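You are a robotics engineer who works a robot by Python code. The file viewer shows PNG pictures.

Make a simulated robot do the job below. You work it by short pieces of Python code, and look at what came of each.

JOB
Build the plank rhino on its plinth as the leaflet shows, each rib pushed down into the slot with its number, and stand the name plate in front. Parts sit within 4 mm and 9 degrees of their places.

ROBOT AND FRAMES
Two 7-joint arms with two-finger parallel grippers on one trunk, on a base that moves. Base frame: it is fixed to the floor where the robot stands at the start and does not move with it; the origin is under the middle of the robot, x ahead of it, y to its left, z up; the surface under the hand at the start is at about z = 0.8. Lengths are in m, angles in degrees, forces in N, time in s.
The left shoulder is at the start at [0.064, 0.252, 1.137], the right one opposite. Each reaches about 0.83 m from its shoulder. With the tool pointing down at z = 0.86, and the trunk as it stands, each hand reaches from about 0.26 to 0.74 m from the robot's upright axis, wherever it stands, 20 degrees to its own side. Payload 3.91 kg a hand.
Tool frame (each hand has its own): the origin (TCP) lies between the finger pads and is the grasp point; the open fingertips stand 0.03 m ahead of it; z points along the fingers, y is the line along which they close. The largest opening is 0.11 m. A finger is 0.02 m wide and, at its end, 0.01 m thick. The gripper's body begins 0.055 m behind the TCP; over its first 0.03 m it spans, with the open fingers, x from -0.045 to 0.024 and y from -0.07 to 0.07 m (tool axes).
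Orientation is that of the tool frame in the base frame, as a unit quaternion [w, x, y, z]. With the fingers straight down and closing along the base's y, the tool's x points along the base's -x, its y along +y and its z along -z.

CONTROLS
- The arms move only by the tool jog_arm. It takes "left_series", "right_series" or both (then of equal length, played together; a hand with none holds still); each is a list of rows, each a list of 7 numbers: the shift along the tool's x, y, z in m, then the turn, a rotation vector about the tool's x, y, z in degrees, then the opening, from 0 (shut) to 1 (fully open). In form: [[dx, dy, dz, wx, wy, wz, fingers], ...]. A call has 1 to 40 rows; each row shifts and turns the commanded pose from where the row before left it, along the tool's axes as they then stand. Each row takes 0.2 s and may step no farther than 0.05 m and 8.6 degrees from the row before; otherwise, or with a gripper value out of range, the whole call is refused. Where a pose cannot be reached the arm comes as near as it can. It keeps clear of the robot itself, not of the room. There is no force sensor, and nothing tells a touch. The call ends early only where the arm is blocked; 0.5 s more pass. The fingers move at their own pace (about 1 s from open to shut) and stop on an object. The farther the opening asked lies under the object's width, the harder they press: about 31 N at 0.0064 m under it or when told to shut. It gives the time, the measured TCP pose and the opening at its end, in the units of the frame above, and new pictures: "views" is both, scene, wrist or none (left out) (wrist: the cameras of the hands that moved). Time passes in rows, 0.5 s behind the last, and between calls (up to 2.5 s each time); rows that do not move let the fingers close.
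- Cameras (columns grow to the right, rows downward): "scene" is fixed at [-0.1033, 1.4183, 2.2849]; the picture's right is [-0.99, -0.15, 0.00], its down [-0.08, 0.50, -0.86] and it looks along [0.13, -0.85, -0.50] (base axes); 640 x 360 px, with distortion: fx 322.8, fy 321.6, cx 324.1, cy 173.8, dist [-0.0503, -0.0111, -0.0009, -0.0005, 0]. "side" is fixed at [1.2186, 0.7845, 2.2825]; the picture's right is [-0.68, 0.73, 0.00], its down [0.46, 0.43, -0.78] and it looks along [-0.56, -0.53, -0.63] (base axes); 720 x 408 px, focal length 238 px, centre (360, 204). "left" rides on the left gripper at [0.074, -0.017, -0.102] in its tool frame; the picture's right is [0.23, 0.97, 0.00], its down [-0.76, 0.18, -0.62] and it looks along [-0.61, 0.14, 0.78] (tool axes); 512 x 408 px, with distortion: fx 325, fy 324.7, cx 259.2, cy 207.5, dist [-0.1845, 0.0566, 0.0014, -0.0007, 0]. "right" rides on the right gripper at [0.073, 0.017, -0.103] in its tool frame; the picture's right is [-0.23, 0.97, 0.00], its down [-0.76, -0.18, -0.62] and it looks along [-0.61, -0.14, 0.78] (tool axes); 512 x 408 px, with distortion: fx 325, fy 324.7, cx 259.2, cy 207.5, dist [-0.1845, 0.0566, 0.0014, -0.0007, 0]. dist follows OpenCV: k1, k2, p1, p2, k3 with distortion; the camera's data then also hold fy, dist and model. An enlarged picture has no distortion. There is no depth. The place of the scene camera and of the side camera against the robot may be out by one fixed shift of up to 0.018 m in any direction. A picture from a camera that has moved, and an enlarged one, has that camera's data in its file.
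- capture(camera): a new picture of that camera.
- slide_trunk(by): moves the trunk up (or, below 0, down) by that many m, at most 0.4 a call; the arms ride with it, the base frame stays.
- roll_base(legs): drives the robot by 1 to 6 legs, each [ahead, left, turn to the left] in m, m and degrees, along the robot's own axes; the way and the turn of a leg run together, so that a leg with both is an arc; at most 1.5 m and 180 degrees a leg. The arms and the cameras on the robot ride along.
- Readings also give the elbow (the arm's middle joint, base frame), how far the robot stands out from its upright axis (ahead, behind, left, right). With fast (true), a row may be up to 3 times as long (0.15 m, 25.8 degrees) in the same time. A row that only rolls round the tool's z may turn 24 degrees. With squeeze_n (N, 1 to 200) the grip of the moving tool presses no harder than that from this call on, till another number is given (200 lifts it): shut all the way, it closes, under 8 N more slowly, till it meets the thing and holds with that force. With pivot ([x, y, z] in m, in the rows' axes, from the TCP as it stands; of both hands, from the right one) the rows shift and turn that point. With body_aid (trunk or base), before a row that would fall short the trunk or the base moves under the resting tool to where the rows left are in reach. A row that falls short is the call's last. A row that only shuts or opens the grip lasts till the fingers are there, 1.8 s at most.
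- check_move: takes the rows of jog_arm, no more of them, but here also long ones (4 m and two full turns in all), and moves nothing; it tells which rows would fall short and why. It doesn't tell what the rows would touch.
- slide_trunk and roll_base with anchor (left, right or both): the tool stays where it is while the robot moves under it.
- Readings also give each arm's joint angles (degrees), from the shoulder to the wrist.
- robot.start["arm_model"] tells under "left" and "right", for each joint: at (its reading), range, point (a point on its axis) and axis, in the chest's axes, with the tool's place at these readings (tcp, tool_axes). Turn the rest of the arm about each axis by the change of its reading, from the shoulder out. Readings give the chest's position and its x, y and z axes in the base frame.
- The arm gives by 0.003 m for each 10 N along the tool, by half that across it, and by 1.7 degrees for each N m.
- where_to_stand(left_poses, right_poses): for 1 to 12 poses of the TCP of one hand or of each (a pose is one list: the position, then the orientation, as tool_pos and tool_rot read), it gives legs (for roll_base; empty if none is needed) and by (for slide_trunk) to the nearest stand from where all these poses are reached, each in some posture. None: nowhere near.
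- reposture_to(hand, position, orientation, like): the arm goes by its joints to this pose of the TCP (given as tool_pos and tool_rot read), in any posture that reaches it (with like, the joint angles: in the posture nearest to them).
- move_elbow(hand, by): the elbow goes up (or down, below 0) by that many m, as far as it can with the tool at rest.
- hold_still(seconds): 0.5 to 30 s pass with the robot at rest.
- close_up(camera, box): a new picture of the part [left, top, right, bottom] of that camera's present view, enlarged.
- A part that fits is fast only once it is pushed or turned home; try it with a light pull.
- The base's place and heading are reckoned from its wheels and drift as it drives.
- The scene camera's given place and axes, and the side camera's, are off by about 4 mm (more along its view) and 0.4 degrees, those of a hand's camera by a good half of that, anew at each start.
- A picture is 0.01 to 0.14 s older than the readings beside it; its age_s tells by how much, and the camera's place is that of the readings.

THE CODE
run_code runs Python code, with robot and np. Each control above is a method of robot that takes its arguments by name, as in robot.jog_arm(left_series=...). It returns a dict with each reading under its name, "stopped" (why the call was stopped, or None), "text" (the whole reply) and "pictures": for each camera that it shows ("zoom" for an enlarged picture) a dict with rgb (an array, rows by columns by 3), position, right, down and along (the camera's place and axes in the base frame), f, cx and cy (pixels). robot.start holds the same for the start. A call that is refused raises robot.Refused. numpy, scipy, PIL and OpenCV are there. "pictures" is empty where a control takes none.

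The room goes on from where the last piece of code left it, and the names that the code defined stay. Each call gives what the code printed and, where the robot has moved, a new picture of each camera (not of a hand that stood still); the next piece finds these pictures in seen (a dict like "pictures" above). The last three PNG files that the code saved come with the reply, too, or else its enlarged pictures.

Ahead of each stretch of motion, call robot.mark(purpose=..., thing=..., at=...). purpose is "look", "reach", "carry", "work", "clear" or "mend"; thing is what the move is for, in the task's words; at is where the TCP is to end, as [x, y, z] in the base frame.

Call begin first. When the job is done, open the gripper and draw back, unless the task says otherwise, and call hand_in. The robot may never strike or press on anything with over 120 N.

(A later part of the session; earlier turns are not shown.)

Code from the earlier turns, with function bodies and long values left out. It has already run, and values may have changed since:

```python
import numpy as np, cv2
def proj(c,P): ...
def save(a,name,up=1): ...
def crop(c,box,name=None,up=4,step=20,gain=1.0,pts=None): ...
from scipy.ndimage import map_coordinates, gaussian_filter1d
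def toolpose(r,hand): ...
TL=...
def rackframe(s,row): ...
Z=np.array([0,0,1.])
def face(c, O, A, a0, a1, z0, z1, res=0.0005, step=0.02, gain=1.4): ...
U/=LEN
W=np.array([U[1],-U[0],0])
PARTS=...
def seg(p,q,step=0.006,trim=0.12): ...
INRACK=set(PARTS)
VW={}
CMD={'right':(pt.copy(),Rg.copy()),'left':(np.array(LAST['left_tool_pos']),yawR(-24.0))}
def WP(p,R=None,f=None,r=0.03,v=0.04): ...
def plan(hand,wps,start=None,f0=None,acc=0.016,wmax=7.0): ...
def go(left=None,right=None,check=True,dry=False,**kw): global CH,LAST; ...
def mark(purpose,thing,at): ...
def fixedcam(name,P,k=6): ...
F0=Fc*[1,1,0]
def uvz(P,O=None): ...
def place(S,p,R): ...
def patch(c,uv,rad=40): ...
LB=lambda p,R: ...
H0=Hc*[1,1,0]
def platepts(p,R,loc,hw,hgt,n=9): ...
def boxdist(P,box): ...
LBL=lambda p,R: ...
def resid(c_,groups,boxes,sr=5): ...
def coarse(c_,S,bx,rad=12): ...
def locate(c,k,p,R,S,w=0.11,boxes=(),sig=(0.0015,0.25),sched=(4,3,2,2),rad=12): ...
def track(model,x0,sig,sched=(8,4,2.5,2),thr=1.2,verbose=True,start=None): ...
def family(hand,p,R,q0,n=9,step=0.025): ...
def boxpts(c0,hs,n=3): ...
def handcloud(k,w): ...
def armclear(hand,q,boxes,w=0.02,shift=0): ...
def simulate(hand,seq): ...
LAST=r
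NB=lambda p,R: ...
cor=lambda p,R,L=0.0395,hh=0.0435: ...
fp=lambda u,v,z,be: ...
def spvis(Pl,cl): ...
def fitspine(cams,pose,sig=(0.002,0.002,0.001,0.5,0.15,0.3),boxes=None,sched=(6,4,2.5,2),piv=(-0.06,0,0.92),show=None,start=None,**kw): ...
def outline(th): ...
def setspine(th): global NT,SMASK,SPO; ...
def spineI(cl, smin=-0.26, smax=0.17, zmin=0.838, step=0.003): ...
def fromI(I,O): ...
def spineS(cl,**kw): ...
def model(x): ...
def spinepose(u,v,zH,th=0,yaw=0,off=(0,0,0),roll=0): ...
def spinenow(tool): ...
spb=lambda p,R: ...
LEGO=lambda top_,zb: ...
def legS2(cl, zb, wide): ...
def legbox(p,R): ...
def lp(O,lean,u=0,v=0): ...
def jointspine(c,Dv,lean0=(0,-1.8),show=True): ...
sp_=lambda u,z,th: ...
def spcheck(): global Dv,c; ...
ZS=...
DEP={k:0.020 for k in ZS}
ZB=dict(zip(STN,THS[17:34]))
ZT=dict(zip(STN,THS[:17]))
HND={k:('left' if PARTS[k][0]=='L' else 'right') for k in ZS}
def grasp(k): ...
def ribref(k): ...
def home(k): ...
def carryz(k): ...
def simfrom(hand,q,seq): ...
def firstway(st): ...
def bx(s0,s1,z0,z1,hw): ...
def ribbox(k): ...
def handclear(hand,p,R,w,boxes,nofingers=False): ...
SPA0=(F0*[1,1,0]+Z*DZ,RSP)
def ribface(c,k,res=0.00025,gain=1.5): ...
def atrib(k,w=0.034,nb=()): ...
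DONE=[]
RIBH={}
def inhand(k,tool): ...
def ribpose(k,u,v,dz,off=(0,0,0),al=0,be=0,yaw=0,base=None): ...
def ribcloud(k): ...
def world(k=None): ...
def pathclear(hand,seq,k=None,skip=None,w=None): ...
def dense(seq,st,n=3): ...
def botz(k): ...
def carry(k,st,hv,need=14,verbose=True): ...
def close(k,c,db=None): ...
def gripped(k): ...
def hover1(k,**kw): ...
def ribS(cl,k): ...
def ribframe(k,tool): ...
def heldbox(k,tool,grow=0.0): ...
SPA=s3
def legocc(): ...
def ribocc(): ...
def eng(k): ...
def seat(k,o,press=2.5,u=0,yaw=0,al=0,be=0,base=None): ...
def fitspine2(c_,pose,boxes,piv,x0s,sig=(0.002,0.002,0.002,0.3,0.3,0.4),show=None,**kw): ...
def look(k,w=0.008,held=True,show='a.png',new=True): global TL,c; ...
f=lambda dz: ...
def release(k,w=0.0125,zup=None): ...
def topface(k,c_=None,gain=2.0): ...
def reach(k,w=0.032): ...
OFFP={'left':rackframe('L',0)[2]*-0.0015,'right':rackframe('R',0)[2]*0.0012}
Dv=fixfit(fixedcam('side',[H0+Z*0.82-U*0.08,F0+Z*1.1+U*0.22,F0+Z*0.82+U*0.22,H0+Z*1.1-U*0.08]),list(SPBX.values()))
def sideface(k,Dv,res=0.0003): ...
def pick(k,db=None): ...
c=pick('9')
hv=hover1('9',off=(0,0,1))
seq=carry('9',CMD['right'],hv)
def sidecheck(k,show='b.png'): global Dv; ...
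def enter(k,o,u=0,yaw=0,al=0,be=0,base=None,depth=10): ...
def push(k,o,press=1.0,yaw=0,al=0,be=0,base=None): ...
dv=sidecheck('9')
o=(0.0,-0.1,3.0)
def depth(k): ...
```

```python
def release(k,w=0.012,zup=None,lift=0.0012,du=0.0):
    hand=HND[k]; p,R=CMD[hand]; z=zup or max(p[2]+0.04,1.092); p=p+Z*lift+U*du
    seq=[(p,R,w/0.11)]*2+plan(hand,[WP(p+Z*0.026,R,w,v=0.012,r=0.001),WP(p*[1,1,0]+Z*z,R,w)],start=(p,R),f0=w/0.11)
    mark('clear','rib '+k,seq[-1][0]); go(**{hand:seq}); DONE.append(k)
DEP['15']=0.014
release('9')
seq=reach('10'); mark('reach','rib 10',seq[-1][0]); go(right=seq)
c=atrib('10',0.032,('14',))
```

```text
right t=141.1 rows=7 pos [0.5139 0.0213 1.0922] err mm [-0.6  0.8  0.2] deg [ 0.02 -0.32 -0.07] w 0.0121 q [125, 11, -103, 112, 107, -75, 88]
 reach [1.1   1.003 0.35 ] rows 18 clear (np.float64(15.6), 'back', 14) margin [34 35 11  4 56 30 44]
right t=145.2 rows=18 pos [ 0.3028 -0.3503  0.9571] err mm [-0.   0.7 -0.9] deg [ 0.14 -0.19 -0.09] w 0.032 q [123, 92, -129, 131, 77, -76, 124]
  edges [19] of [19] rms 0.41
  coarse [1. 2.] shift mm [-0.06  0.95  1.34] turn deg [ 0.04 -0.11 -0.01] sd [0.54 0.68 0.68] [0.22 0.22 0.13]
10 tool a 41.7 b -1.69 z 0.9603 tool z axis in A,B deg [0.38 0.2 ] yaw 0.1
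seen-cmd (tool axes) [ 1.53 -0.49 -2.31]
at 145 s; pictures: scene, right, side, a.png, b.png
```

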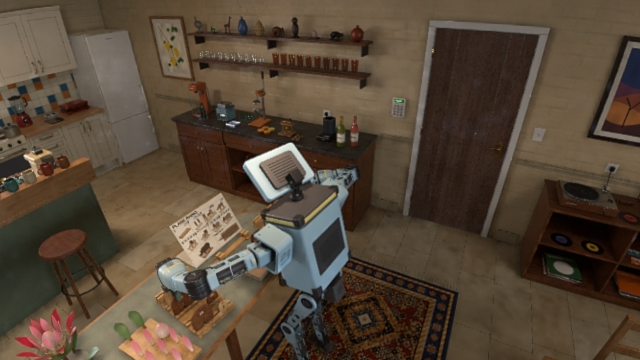

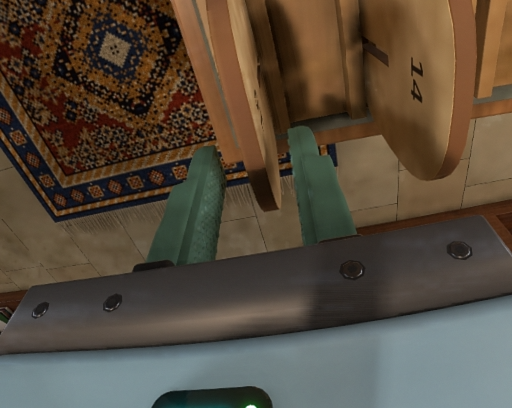

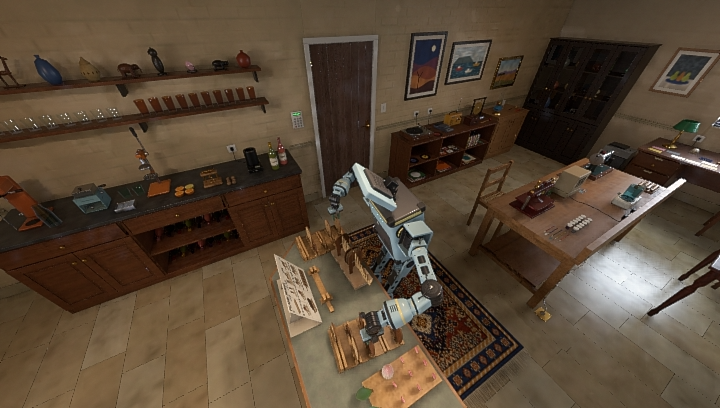

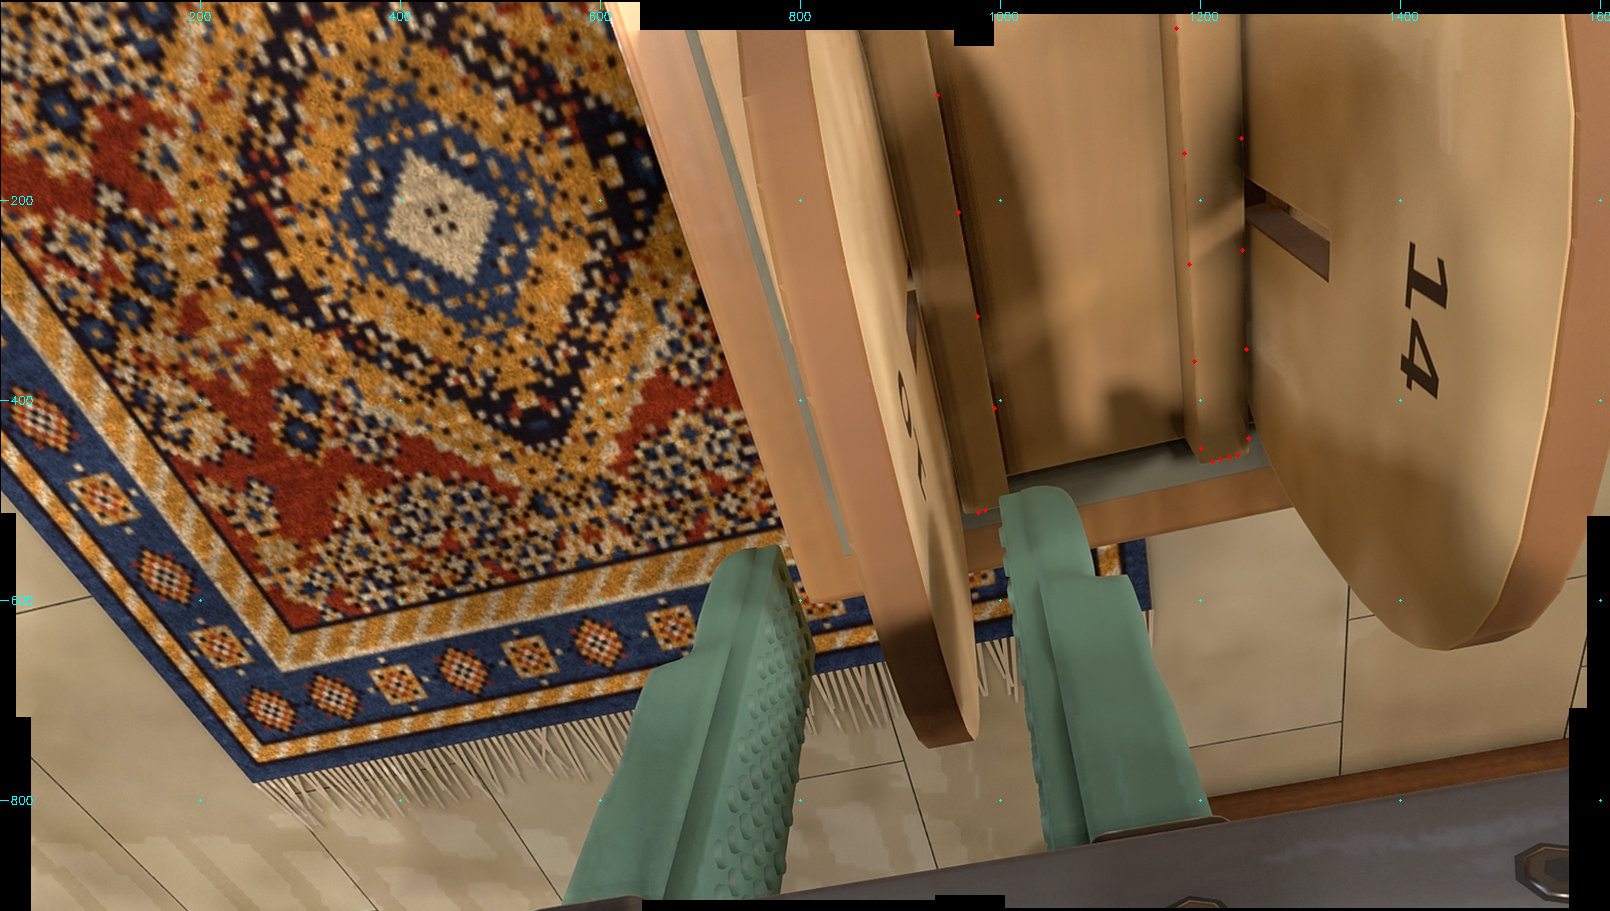

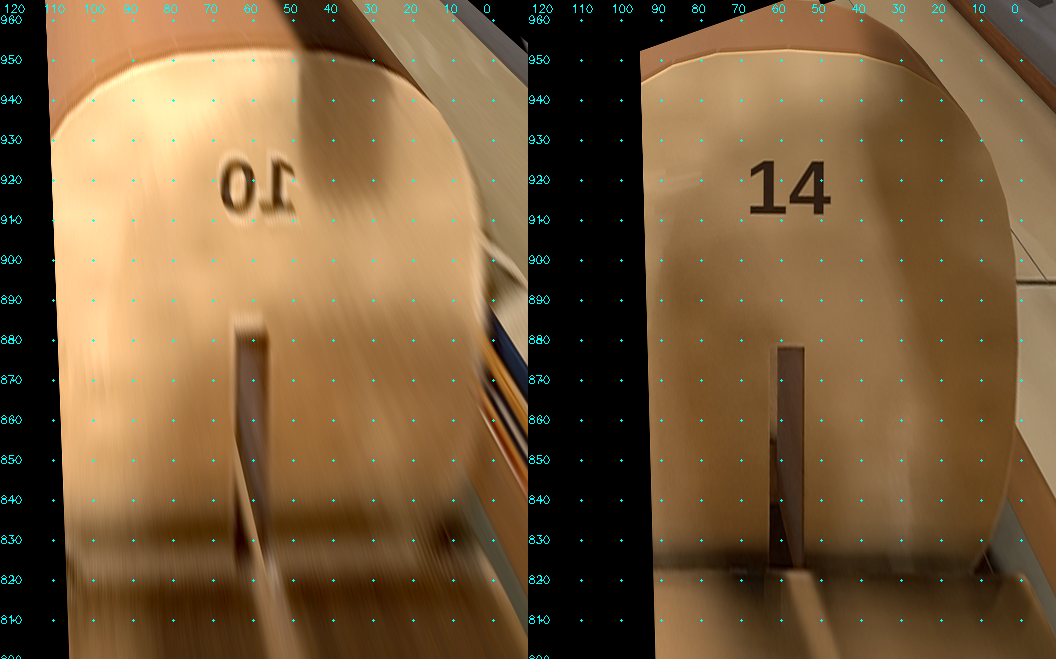

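```python
def ownslot(k,c_,l0,show=None):
    p,R=c_['tool']; Q=RIBH[k][1]; Rr=R@Q@np.diag([1,-1,-1]); e0=p+R@l0; d=max(0.008,ZS[k]*1e-3-0.830)
    cl=Rr.T@(c_['position']-e0); y=np.sign(cl[1])*0.004
    S=np.vstack([seg([-0.00425,y,0],[0.00425,y,0],0.001,0.15)]+[seg([s*0.00425,y,-0.001],[s*0.00425,y,-d],0.003,0.1) for s in(-1,1)])
    # picture of the face; the slot shows as a dark or bright bar
    best=None; g=c_['rgb'].astype(np.float32)
    for dx in np.arange(-3,3.1,0.5):
        for dy in np.arange(-1.2,1.21,0.15):
            P=place(S,e0+R@[dx*1e-3,dy*1e-3,0],Rr); uv=proj(c_,P[:,:3]); t=proj(c_,P[:,:3]+P[:,3:6]*5e-4)-uv; n=np.c_[-t[:,1],t[:,0]]/np.linalg.norm(t,axis=1)[:,None]
            sm=lambda X:np.stack([map_coordinates(g[...,i],[X[:,1],X[:,0]],order=1) for i in range(3)],1)
            dd=np.linalg.norm(np.log(sm(uv+n*1.5)+8)-np.log(sm(uv-n*1.5)+8),axis=1); sc=dd[:8].mean()+dd[8:].mean()
            if best is None or sc>best[0]: best=(sc,dx,dy)
    l=l0+[best[1]*1e-3,best[2]*1e-3,0]
    if show:
        e=p+R@l; im=face(c_,(e+Rr[:,1]*y)*[1,1,0],Rr[:,0]*[1,1,0],-0.025,0.025,e[2]-0.05,e[2]+0.02,res=0.0002,step=0.01,gain=2.2); return l,best,im
    return l,best
ims=[]
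for k in('8','9'):
    l,b,im=ownslot(k,VW['h'+k],RIBH[k][0],True); print(k,RIBH[k][0]*1e3,b); ims.append(im)
c=pick('10',0.0012)
l,b,im=ownslot('10',c,RIBH['10'][0],True); print(b); ims.append(im); save(np.hstack([i[:349,:249] for i in ims]),'a.png',2)
```

```text
8 [18.4834  0.     83.7174] (np.float32(3.1936061), np.float64(0.5), np.float64(-0.4500000000000004))
9 [18.1077  0.     84.2908] (np.float32(2.7872684), np.float64(1.0), np.float64(-0.15000000000000058))
 slot end in tool [14.92  0.   83.92] pitch -0.38
right t=145.9 rows=2 pos [ 0.3043 -0.35    0.9575] err mm [ 0.3  1.3 -0.5] deg [ 0.14 -0.19 -0.09] w 0.0073 q [123, 91, -129, 131, 78, -76, 125]
  edges [16] of [18] rms 0.38
  coarse [2. 5.] shift mm [ 0.    0.44 -1.94] turn deg [0.04 0.02 0.01] sd [0.54 0.7  0.66] [0.23 0.22 0.15]
10 tool a 40.1 b -0.79 z 0.9556 tool z axis in A,B deg [0.21 0.1 ] yaw 0.05
 slot end in tool [16.77  0.   79.15] pitch -0.21
(np.float32(2.9571671), np.float64(1.0), np.float64(0.29999999999999916))
at 146 s; pictures: scene, right, side, a.png
```

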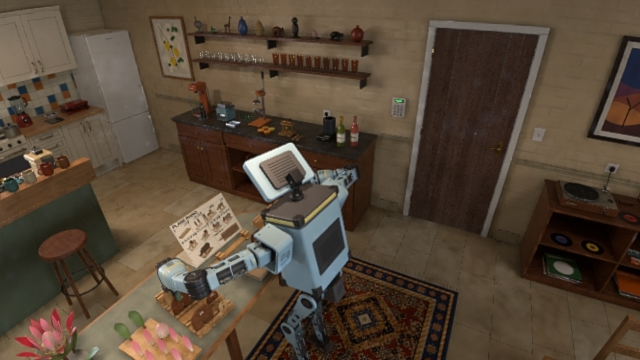

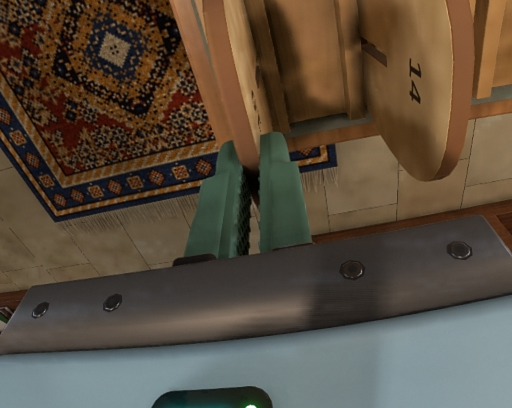

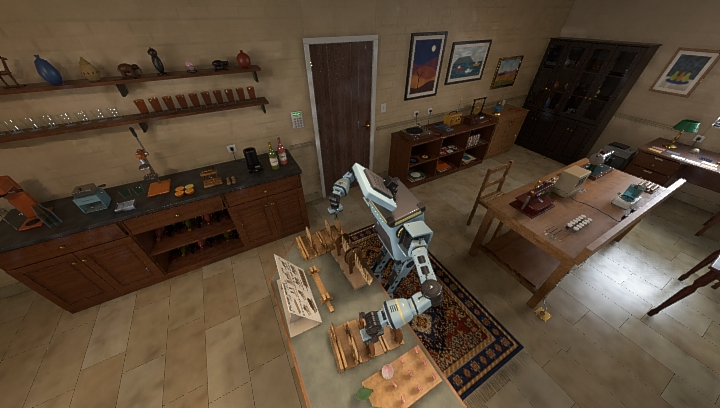

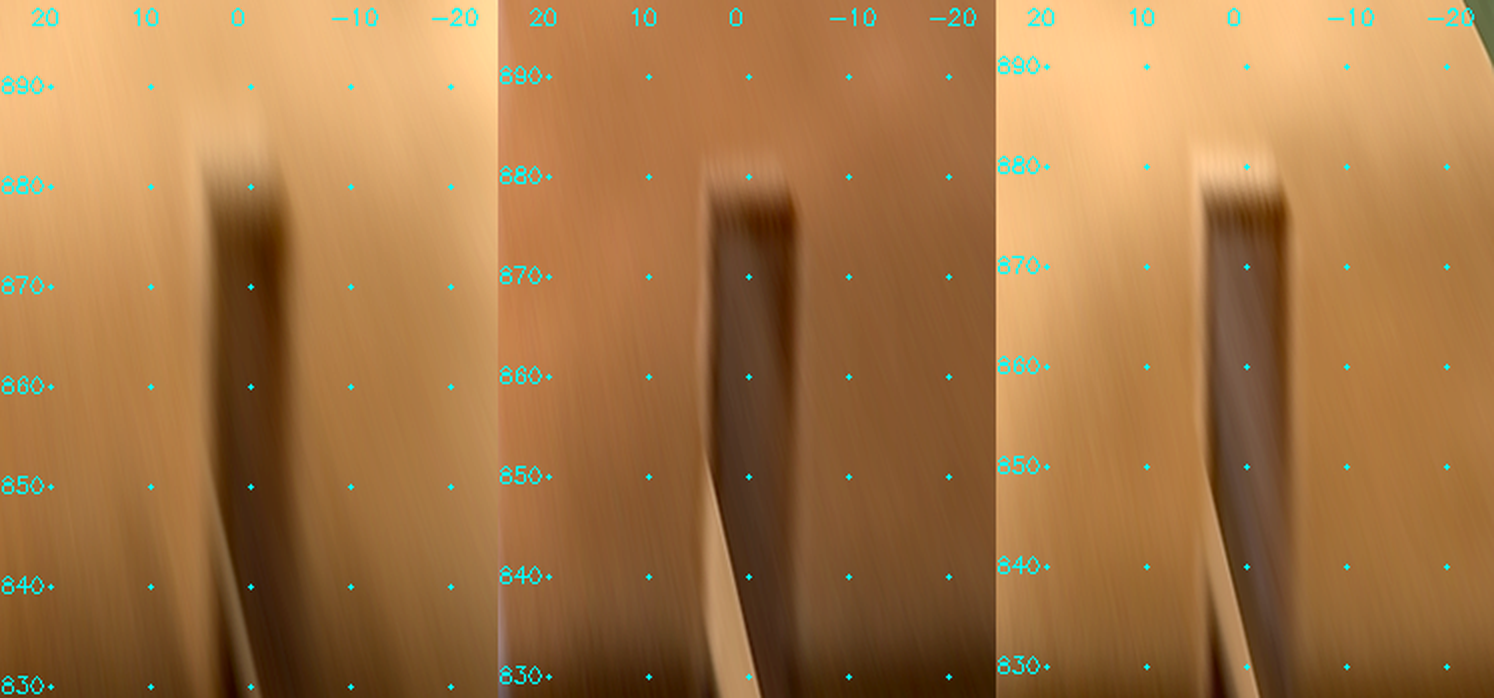

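```python
RIBH['10']=(np.array([0.0162,0,0.0818]),RIBH['10'][1])
def bring(k,o,**kw):
    hand=HND[k]; hv=hover1(k,off=o,**kw); seq=carry(k,CMD[hand],hv)
    mark('carry','rib '+k,ribpose(k,0,0,0,base=kw.get('base'))[0]); go(**{hand:seq}); INRACK.discard(k); return look(k)
off=bring('10',(-0.3,0,3.0),al=0.15); dv=sidecheck('10')
```

```text
carry: bottom at 1.062 lift 0.07 f 0.55 rows 21 clear (np.float64(20.0), 'back', 30) joint margin [30 39 19  7 42 24 46]
right t=150.6 rows=21 pos [ 0.5055 -0.0005  1.1844] err mm [-1.   0.5 -1.2] deg [ 0.01  0.   -0.18] w 0.0073 q [130, 16, -93, 110, 116, -86, 84]
  spine fit 403/427 rms 0.47 cost 0.20 shift [-1.12 -2.22 -0.91] [-0.1   0.18 -0.03] sd [0.04 0.02 0.13]
 seen-cmd [ 0.04 -0.66  2.09] slot end [  0.83  -0.61 145.7 ]  mouth [ 1.05 -0.56 75.2 ] lean U -0.18 W -0.04 yaw -0.05
  edges [92, 478] of [97, 486] rms 0.24
 side: rib off by v -0.36 z -0.03 sd [0.17 0.82] shift [-0.07  0.26]
at 151 s; pictures: scene, right, side, a.png, b.png
```

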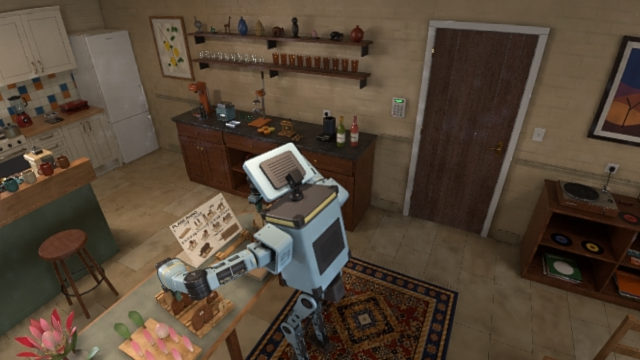

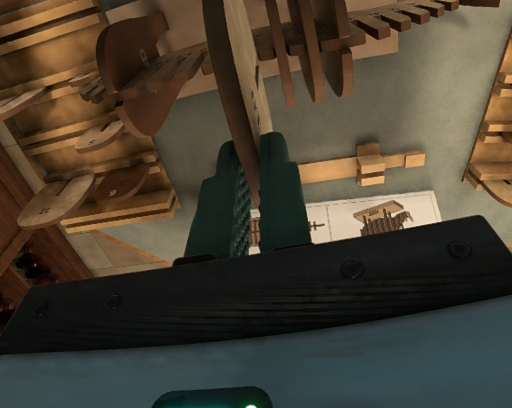

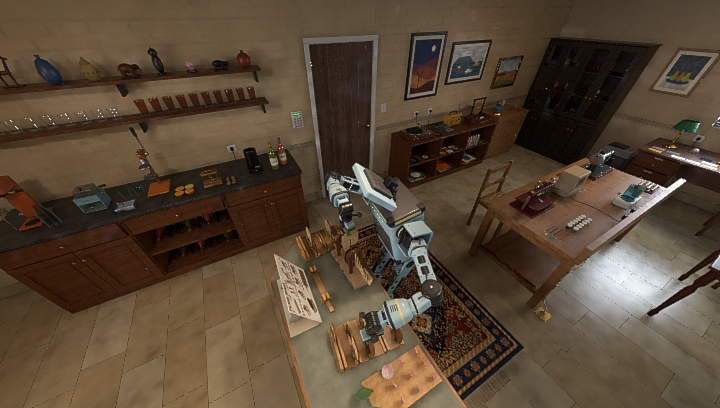

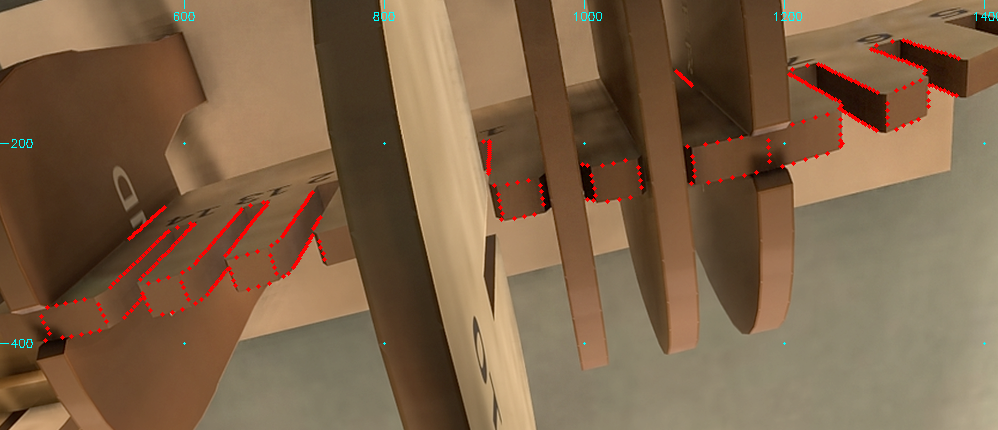

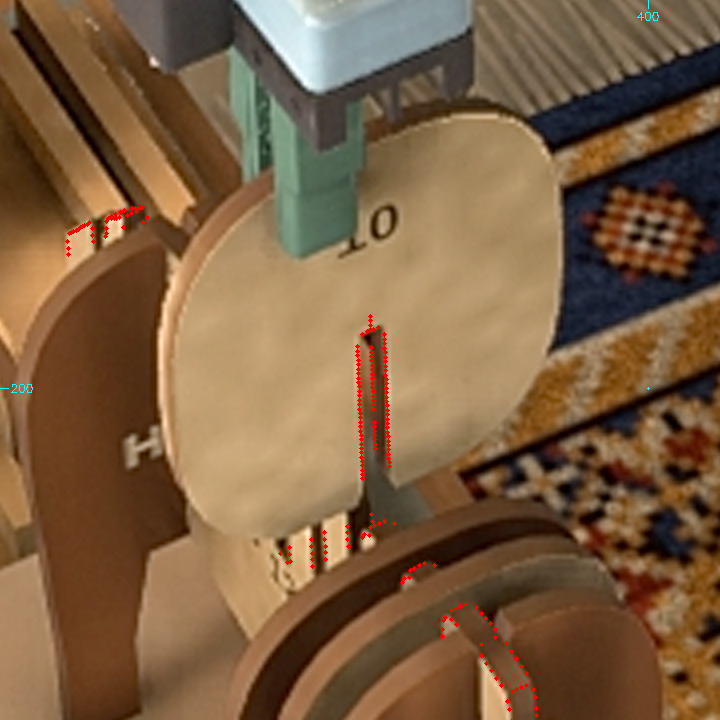

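```python
def finish(k,o,u=0,press=1.5,**kw):
    ez=enter(k,o,u=u,**kw); off=look(k,show=None); e_,Rr=ribframe(k,TL); dz=uvz(e_,home(k))[2]
    if off[2]-o[2]>2.5 or ez>3.2: print('NOT ENTERED?',off,ez); return False
    push(k,(o[0],o[1],min(off[2],o[2]+0.7)),press=press,**kw); off2=look(k); print(' depth %.2f load %.1f mm'%(depth(k),off2[2]-off[2])); return True
finish('10',(0.2,-0.8,2.5),al=0.15)
```

```text
right t=153.1 rows=10 pos [ 0.5062 -0.0017  1.0951] err mm [-0.9 -0.  -0.5] deg [-0.01 -0.11 -0.18] w 0.0073 q [123, 16, -100, 115, 106, -78, 88]
  spine fit 402/419 rms 0.45 cost 0.19 shift [-0.48 -1.05 -1.48] [-0.03  0.34  0.03] sd [0.03 0.02 0.06]
 seen-cmd [-0.17 -0.9   1.84] slot end [ 0.16  0.08 55.43]  mouth [  0.4    0.24 -15.07] lean U -0.20 W -0.13 yaw -0.11
right t=154.6 rows=6 pos [ 0.5064 -0.0012  1.0397] err mm [-0.7  0.5  1. ] deg [ 0.01  0.   -0.18] w 0.0073 q [117, 15, -105, 116, 98, -74, 90]
  spine fit 359/369 rms 0.49 cost 0.22 shift [-0.28  0.02 -1.72] [-0.2   0.4  -0.13] sd [0.02 0.03 0.05]
 seen-cmd [-0.1  -0.76  3.73] slot end [ 0.44 -0.05  0.41]  mouth [  0.9   -0.13 -70.09] lean U -0.37 W 0.06 yaw 0.01
 depth 0.41 load 1.9 mm
at 155 s; pictures: scene, right, side, a.png
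```

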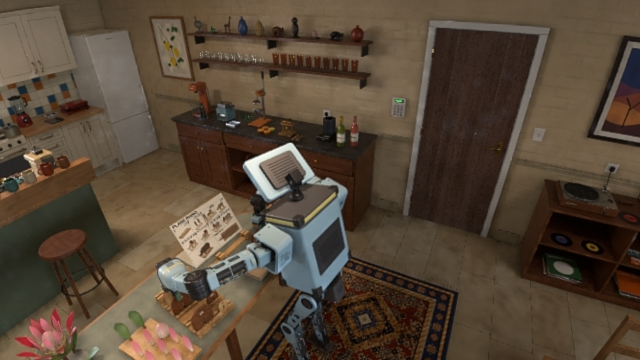

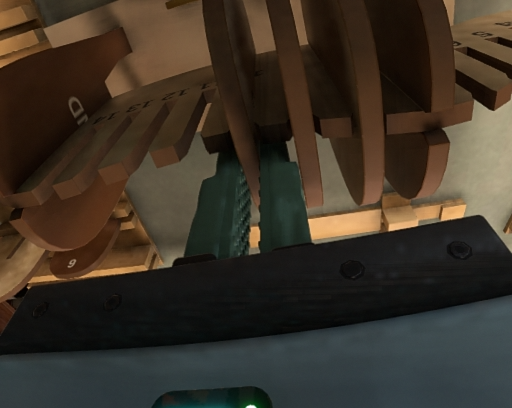

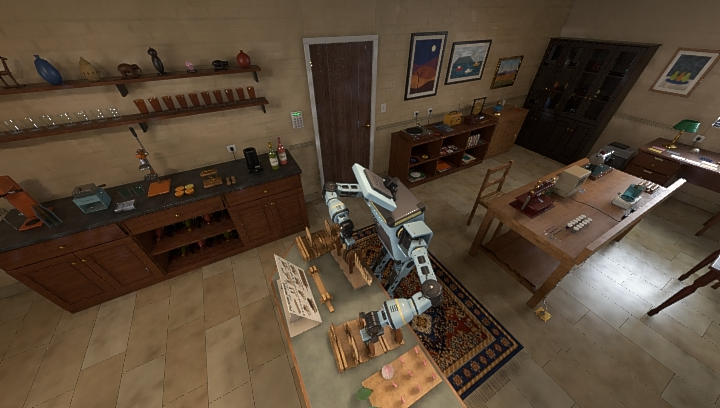

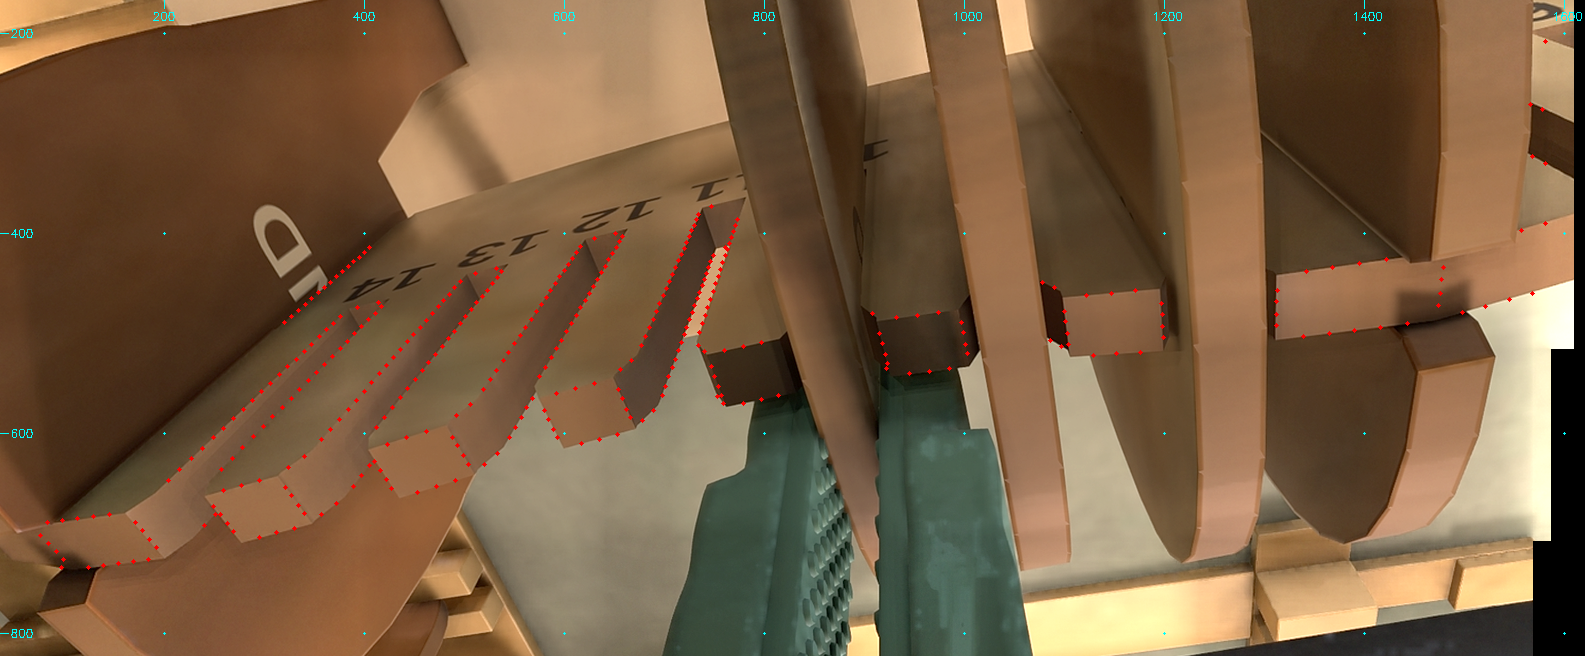

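```python
release('10',lift=0.0018)
seq=reach('12'); mark('reach','rib 12',seq[-1][0]); go(right=seq)
c=atrib('12',0.032,('14',))
c=pick('11',0.0012)
l,b,im=ownslot('11',c,RIBH['11'][0],True); print(b); save(im,'c.png',2)
```

```text
right t=156.3 rows=7 pos [ 0.5071 -0.0007  1.0928] err mm [0.  1.  0.8] deg [ 0.01  0.   -0.18] w 0.0119 q [122, 16, -100, 115, 105, -78, 88]
 reach [1.092 1.006 0.35 ] rows 18 clear (np.float64(20.4), 'back', 0) margin [46 39 29 28 59 36 61]
right t=160.3 rows=18 pos [ 0.5357 -0.4271  0.9605] err mm [-2.2 -1.  -0.5] deg [-0.16  0.02  0.07] w 0.0322 q [110, 50, -118, 79, 99, -70, 110]
  edges [81] of [81] rms 0.52
  coarse [0. 9.] shift mm [ 1.42  1.74 -1.79] turn deg [0.01 0.19 0.13] sd [0.23 0.34 0.16] [0.11 0.09 0.05]
12 tool a 39.9 b -0.42 z 0.9608 tool z axis in A,B deg [-0.24 -0.09] yaw -0.24
seen-cmd (tool axes) [-0.33  0.78  0.17]
 slot end in tool [17.54  0.   82.1 ] pitch 0.11
left t=160.9 rows=2 pos [0.8122 0.4764 0.9587] err mm [-1.1  0.1  0.2] deg [0.1  0.06 0.06] w 0.0073 q [110, 78, -115, 88, -88, 73, -81]
  edges [66] of [68] rms 0.45
  coarse [-6.  4.] shift mm [-1.61  0.09 -1.  ] turn deg [ 0.03 -0.05  0.28] sd [0.27 0.37 0.16] [0.13 0.09 0.05]
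11 tool a 188.5 b 0.25 z 0.9594 tool z axis in A,B deg [ 0.13 -0.28] yaw 0.12
 slot end in tool [17.24  0.   82.86] pitch 0.13
(np.float32(2.5620365), np.float64(0.0), np.float64(-0.4500000000000004))
at 161 s; pictures: scene, right, left, side, a.png, b.png, c.png
```

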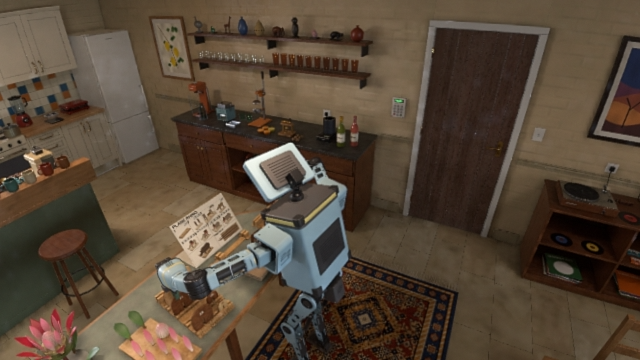

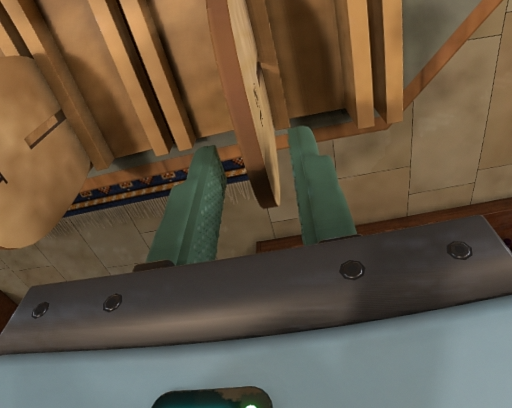

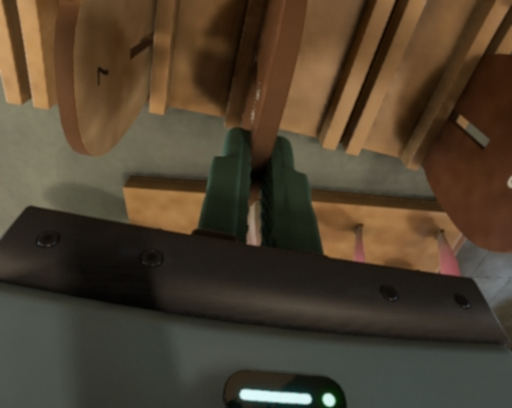

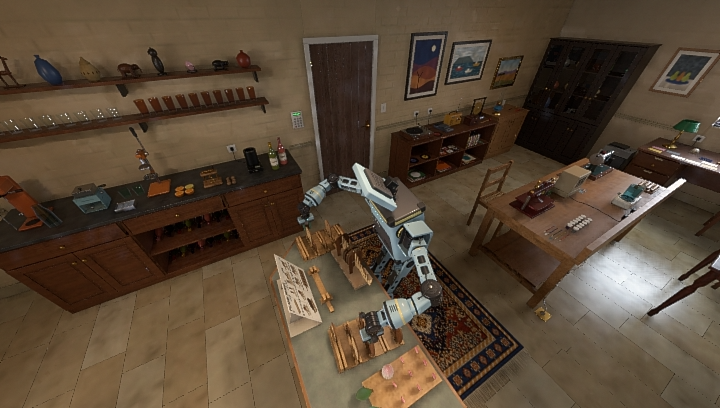

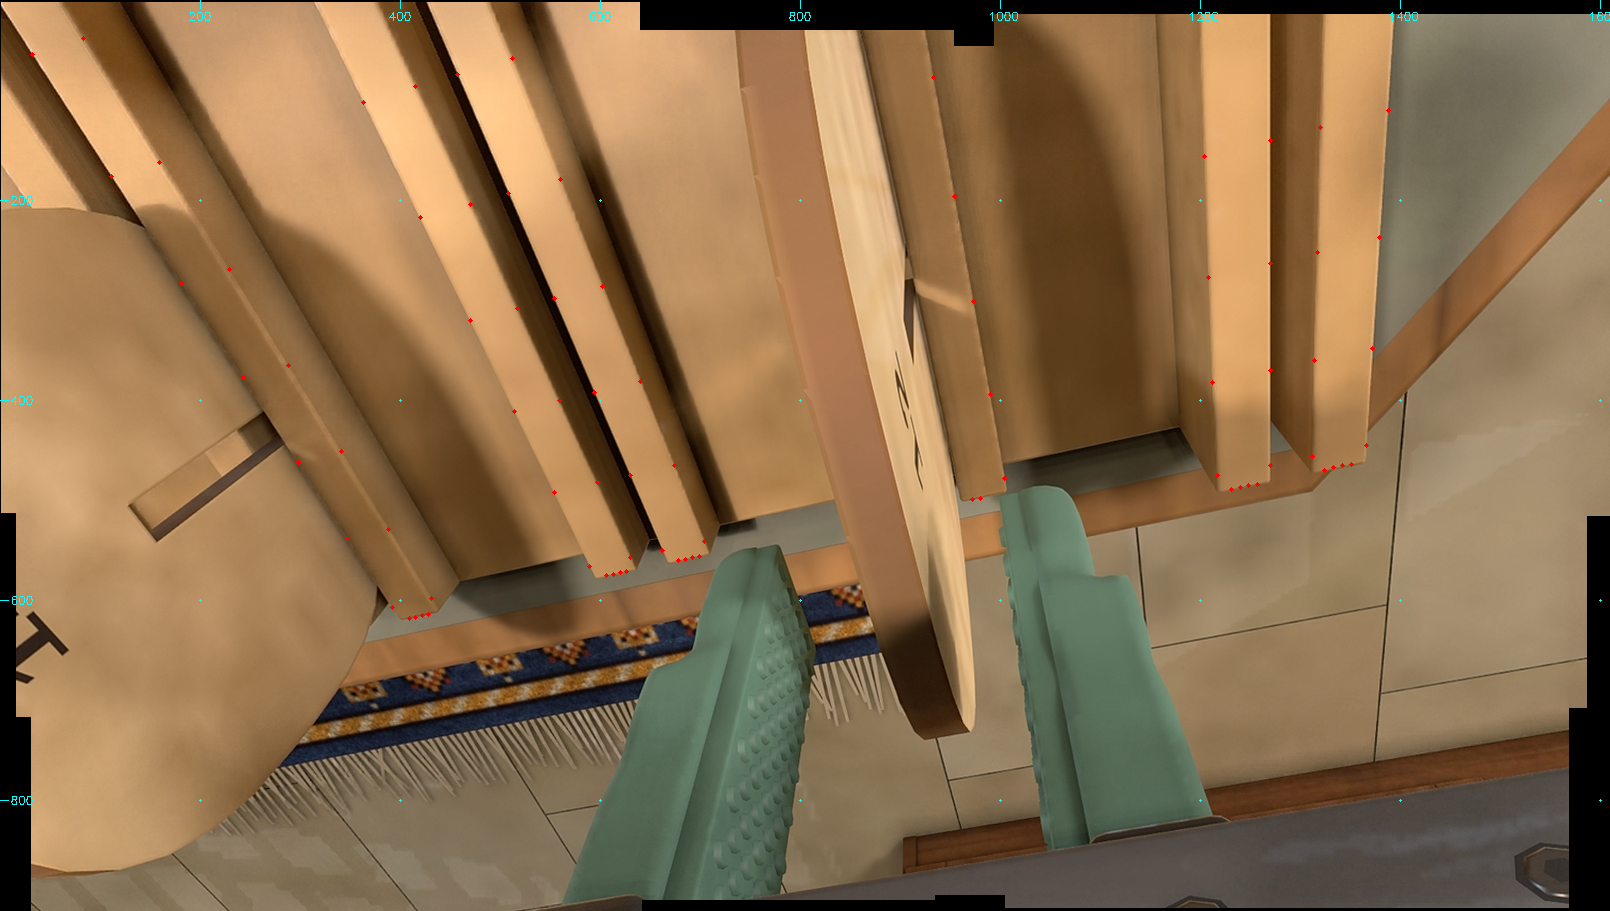

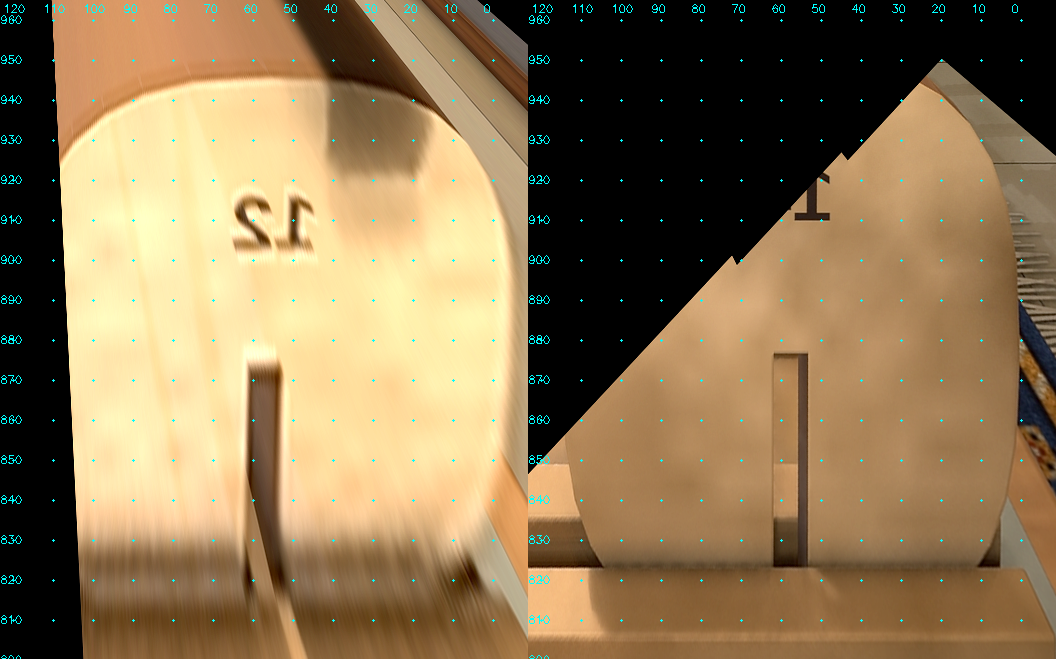

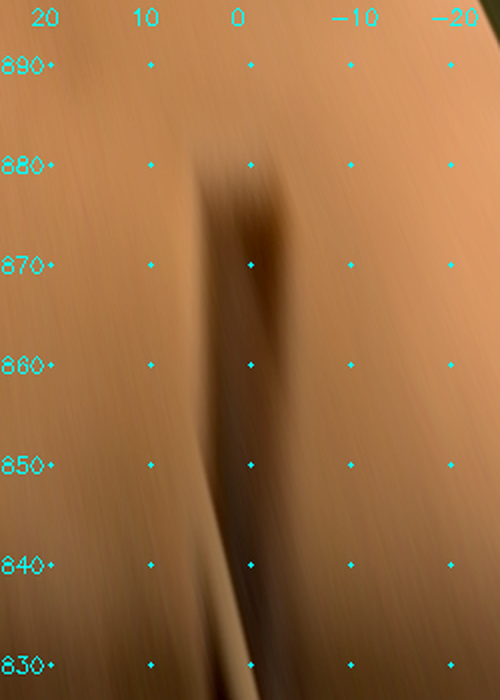

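```python
RIBH['11']=(RIBH['11'][0]-[0.0005,0,0],RIBH['11'][1])
off=bring('11',(0.5,-0.5,3.0),yaw=-0.15)
```

```text
carry: bottom at 1.062 lift 0.11 f 0.55 rows 24 clear (np.float64(16.0), 'k4', 11) joint margin [38 32 33 26 76 17 90]
left t=166.1 rows=24 pos [ 0.4997 -0.0243  1.1858] err mm [-0.8  0.1 -1.1] deg [-0.08  0.14  0.2 ] w 0.0069 q [126, 9, -90, 103, -66, 88, -78]
  spine fit 391/408 rms 0.52 cost 0.26 shift [-1.12  0.44 -2.09] [-0.22 -0.05 -0.16] sd [0.04 0.03 0.14]
 seen-cmd [-1.03 -1.24  2.9 ] slot end [ -1.7   -1.14 147.3 ]  mouth [-1.79 -1.47 76.8 ] lean U 0.07 W 0.27 yaw 0.06
at 166 s; pictures: scene, left, side, a.png
```

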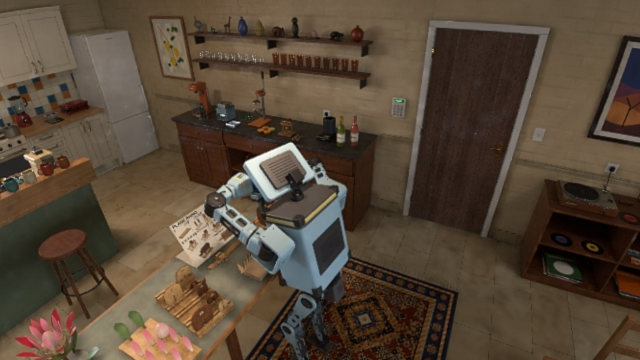

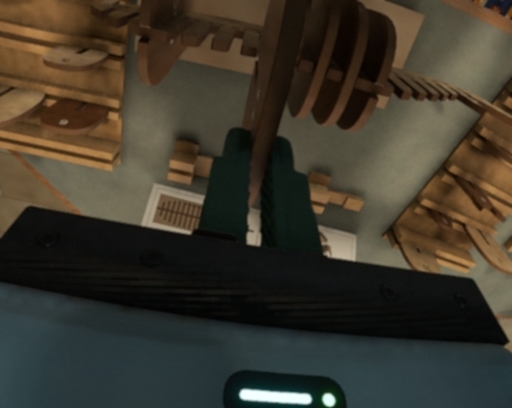

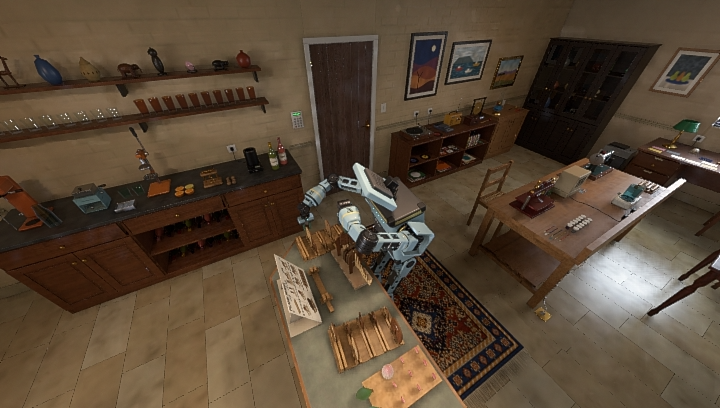

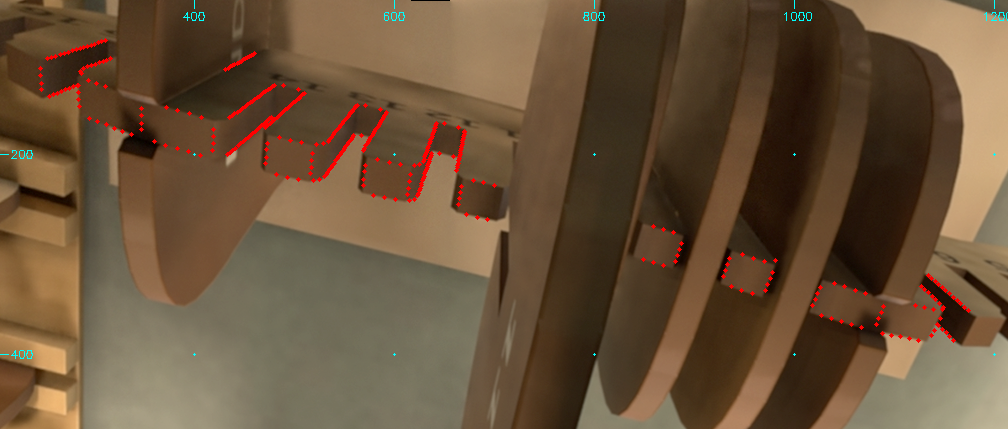

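```python
finish('11',(-1.0,-1.4,2.7),yaw=-0.15,press=0.8)
```

```text
left t=168.5 rows=10 pos [ 0.5022 -0.0242  1.0975] err mm [ 0.4 -1.1  0.8] deg [0.03 0.12 0.2 ] w 0.0069 q [120, 9, -98, 108, -75, 80, -75]
  spine fit 373/397 rms 0.65 cost 0.38 shift [-0.23 -0.32 -1.43] [-0.09 -0.   -0.24] sd [0.03 0.03 0.08]
 seen-cmd [-0.67 -0.62  2.81] slot end [ 0.37  0.48 57.  ]  mouth [  0.46   0.21 -13.5 ] lean U -0.07 W 0.21 yaw 0.07
left t=169.9 rows=6 pos [ 0.5023 -0.0239  1.0401] err mm [ 0.5 -0.8  1.1] deg [-0.06  0.25  0.2 ] w 0.0069 q [115, 8, -103, 108, -82, 76, -73]
  spine fit 336/359 rms 0.72 cost 0.41 shift [-0.63 -0.24 -2.31] [-0.18 -0.05 -0.11] sd [0.02 0.02 0.06]
 seen-cmd [-0.56 -0.08  3.88] slot end [0.3  0.78 0.38]  mouth [  0.26   0.32 -70.12] lean U 0.04 W 0.37 yaw 0.14
 depth 0.38 load 1.1 mm
at 170 s; pictures: scene, left, side, a.png
```

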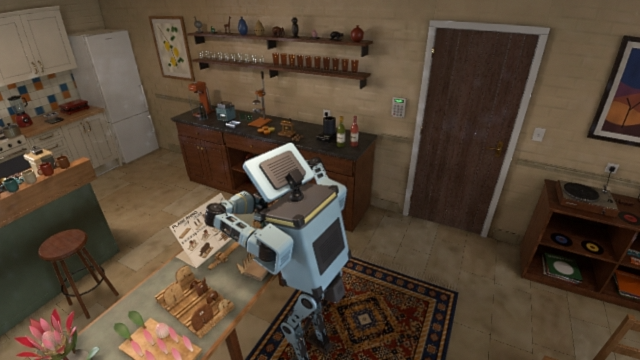

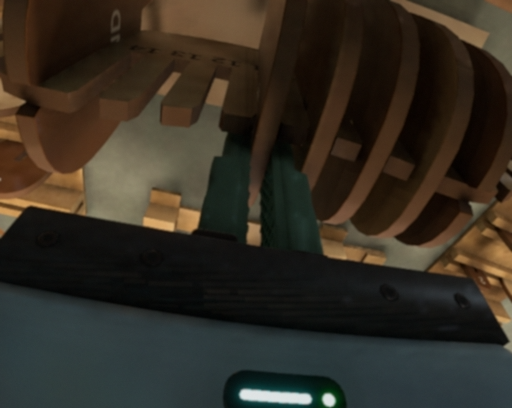

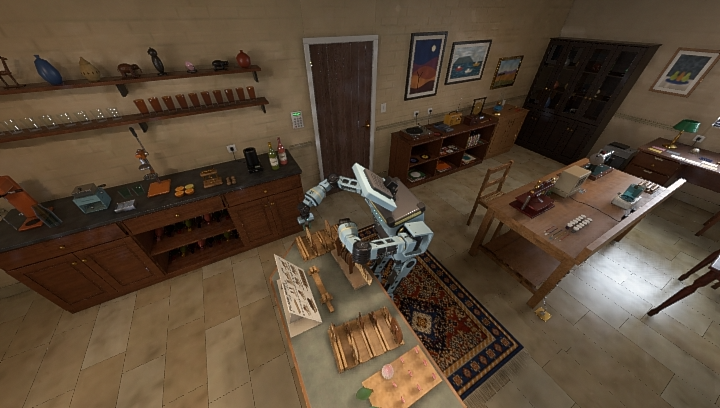

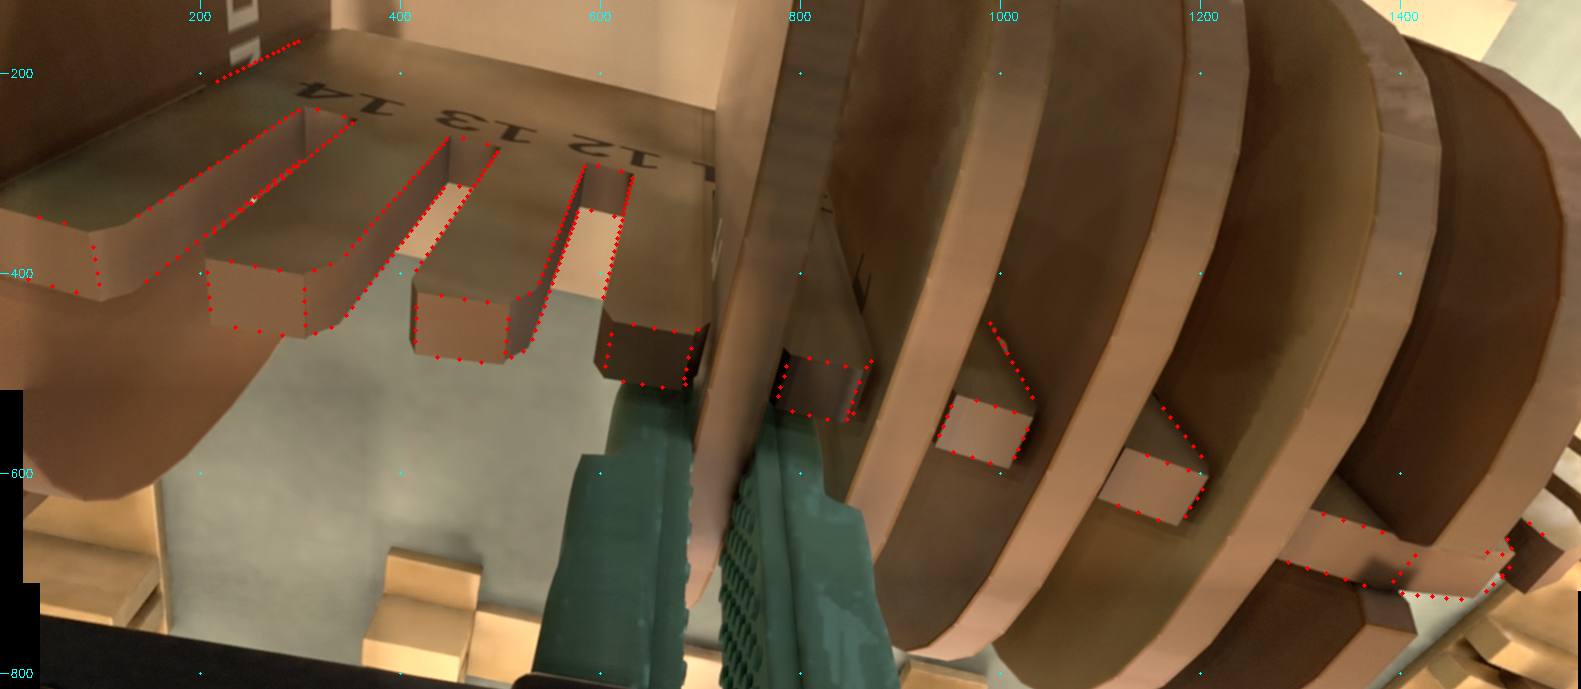

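```python
release('11',lift=0.001)
OFFP['left']=rackframe('L',0)[2]*-0.0022
seq=reach('13'); mark('reach','rib 13',seq[-1][0]); go(left=seq)
c=atrib('13',0.032)
c=pick('12')
l,b=ownslot('12',c,RIBH['12'][0]); print(b)
off=bring('12',(-0.3,-0.4,2.5),al=0.15); dv=sidecheck('12')
```

```text
left t=171.5 rows=7 pos [ 0.5014 -0.0223  1.0924] err mm [-0.4  0.8  0.4] deg [ 0.12 -0.12 -0.03] w 0.012 q [120, 8, -98, 108, -76, 80, -74]
 reach [1.092 1.008 0.35 ] rows 20 clear (np.float64(15.9), 'F', 8) margin [42 33 26  3 63 22 90]
left t=176.0 rows=20 pos [0.664  0.5471 0.9641] err mm [-0.2  0.1  1.1] deg [-0.12  0.19 -0.19] w 0.0323 q [123, 110, -119, 117, -100, 84, -82]
  edges [43] of [43] rms 0.44
  coarse [-7.  0.] shift mm [-2.02 -0.05  1.19] turn deg [-0.09  0.05  0.13] sd [0.39 0.65 0.54] [0.2  0.17 0.09]
13 tool a 187.8 b -0.41 z 0.9656 tool z axis in A,B deg [-0.22  0.07] yaw -0.06
seen-cmd (tool axes) [ 0.61  2.61 -2.62]
 slot end in tool [17.67  0.   83.26] pitch 0.24
right t=177.0 rows=2 pos [ 0.5376 -0.4255  0.9613] err mm [-0.7  0.7  0.3] deg [-0.23  0.12  0.07] w 0.007 q [111, 50, -118, 79, 99, -70, 110]
  edges [75] of [79] rms 0.54
  coarse [-4.  9.] shift mm [ 1.13  2.05 -0.83] turn deg [-0.18 -0.31  0.21] sd [0.23 0.39 0.16] [0.13 0.09 0.05]
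12 tool a 40.4 b -0.73 z 0.9607 tool z axis in A,B deg [-0.3   0.39] yaw -0.39
 slot end in tool [17.2   0.   83.07] pitch 0.30
(np.float32(4.412937), np.float64(1.0), np.float64(-0.15000000000000058))
 carry: bottom at 1.062 lift 0.11 f 0.55 rows 22 clear (np.float64(15.0), 'k6', 8) joint margin [35 47 30 29 44 22 59]
right t=181.9 rows=22 pos [ 0.4954 -0.0462  1.19  ] err mm [ 0.7 -0.6 -1.6] deg [ 0.18 -0.09  0.05] w 0.007 q [132, 24, -95, 115, 116, -86, 80]
  spine fit 257/269 rms 0.49 cost 0.19 shift [-0.34 -0.99 -1.88] [-0.08  0.23  0.02] sd [0.04 0.04 0.14]
 seen-cmd [-0.56  0.24  0.86] slot end [  0.46   0.64 147.47]  mouth [ 0.89  0.64 75.97] lean U -0.35 W 0.00 yaw -0.01
  edges [96, 485] of [97, 490] rms 0.21
 side: rib off by v -0.12 z -0.37 sd [0.16 0.83] shift [-0.02  0.3 ]
at 182 s; pictures: scene, right, left, side, a.png, b.png
```

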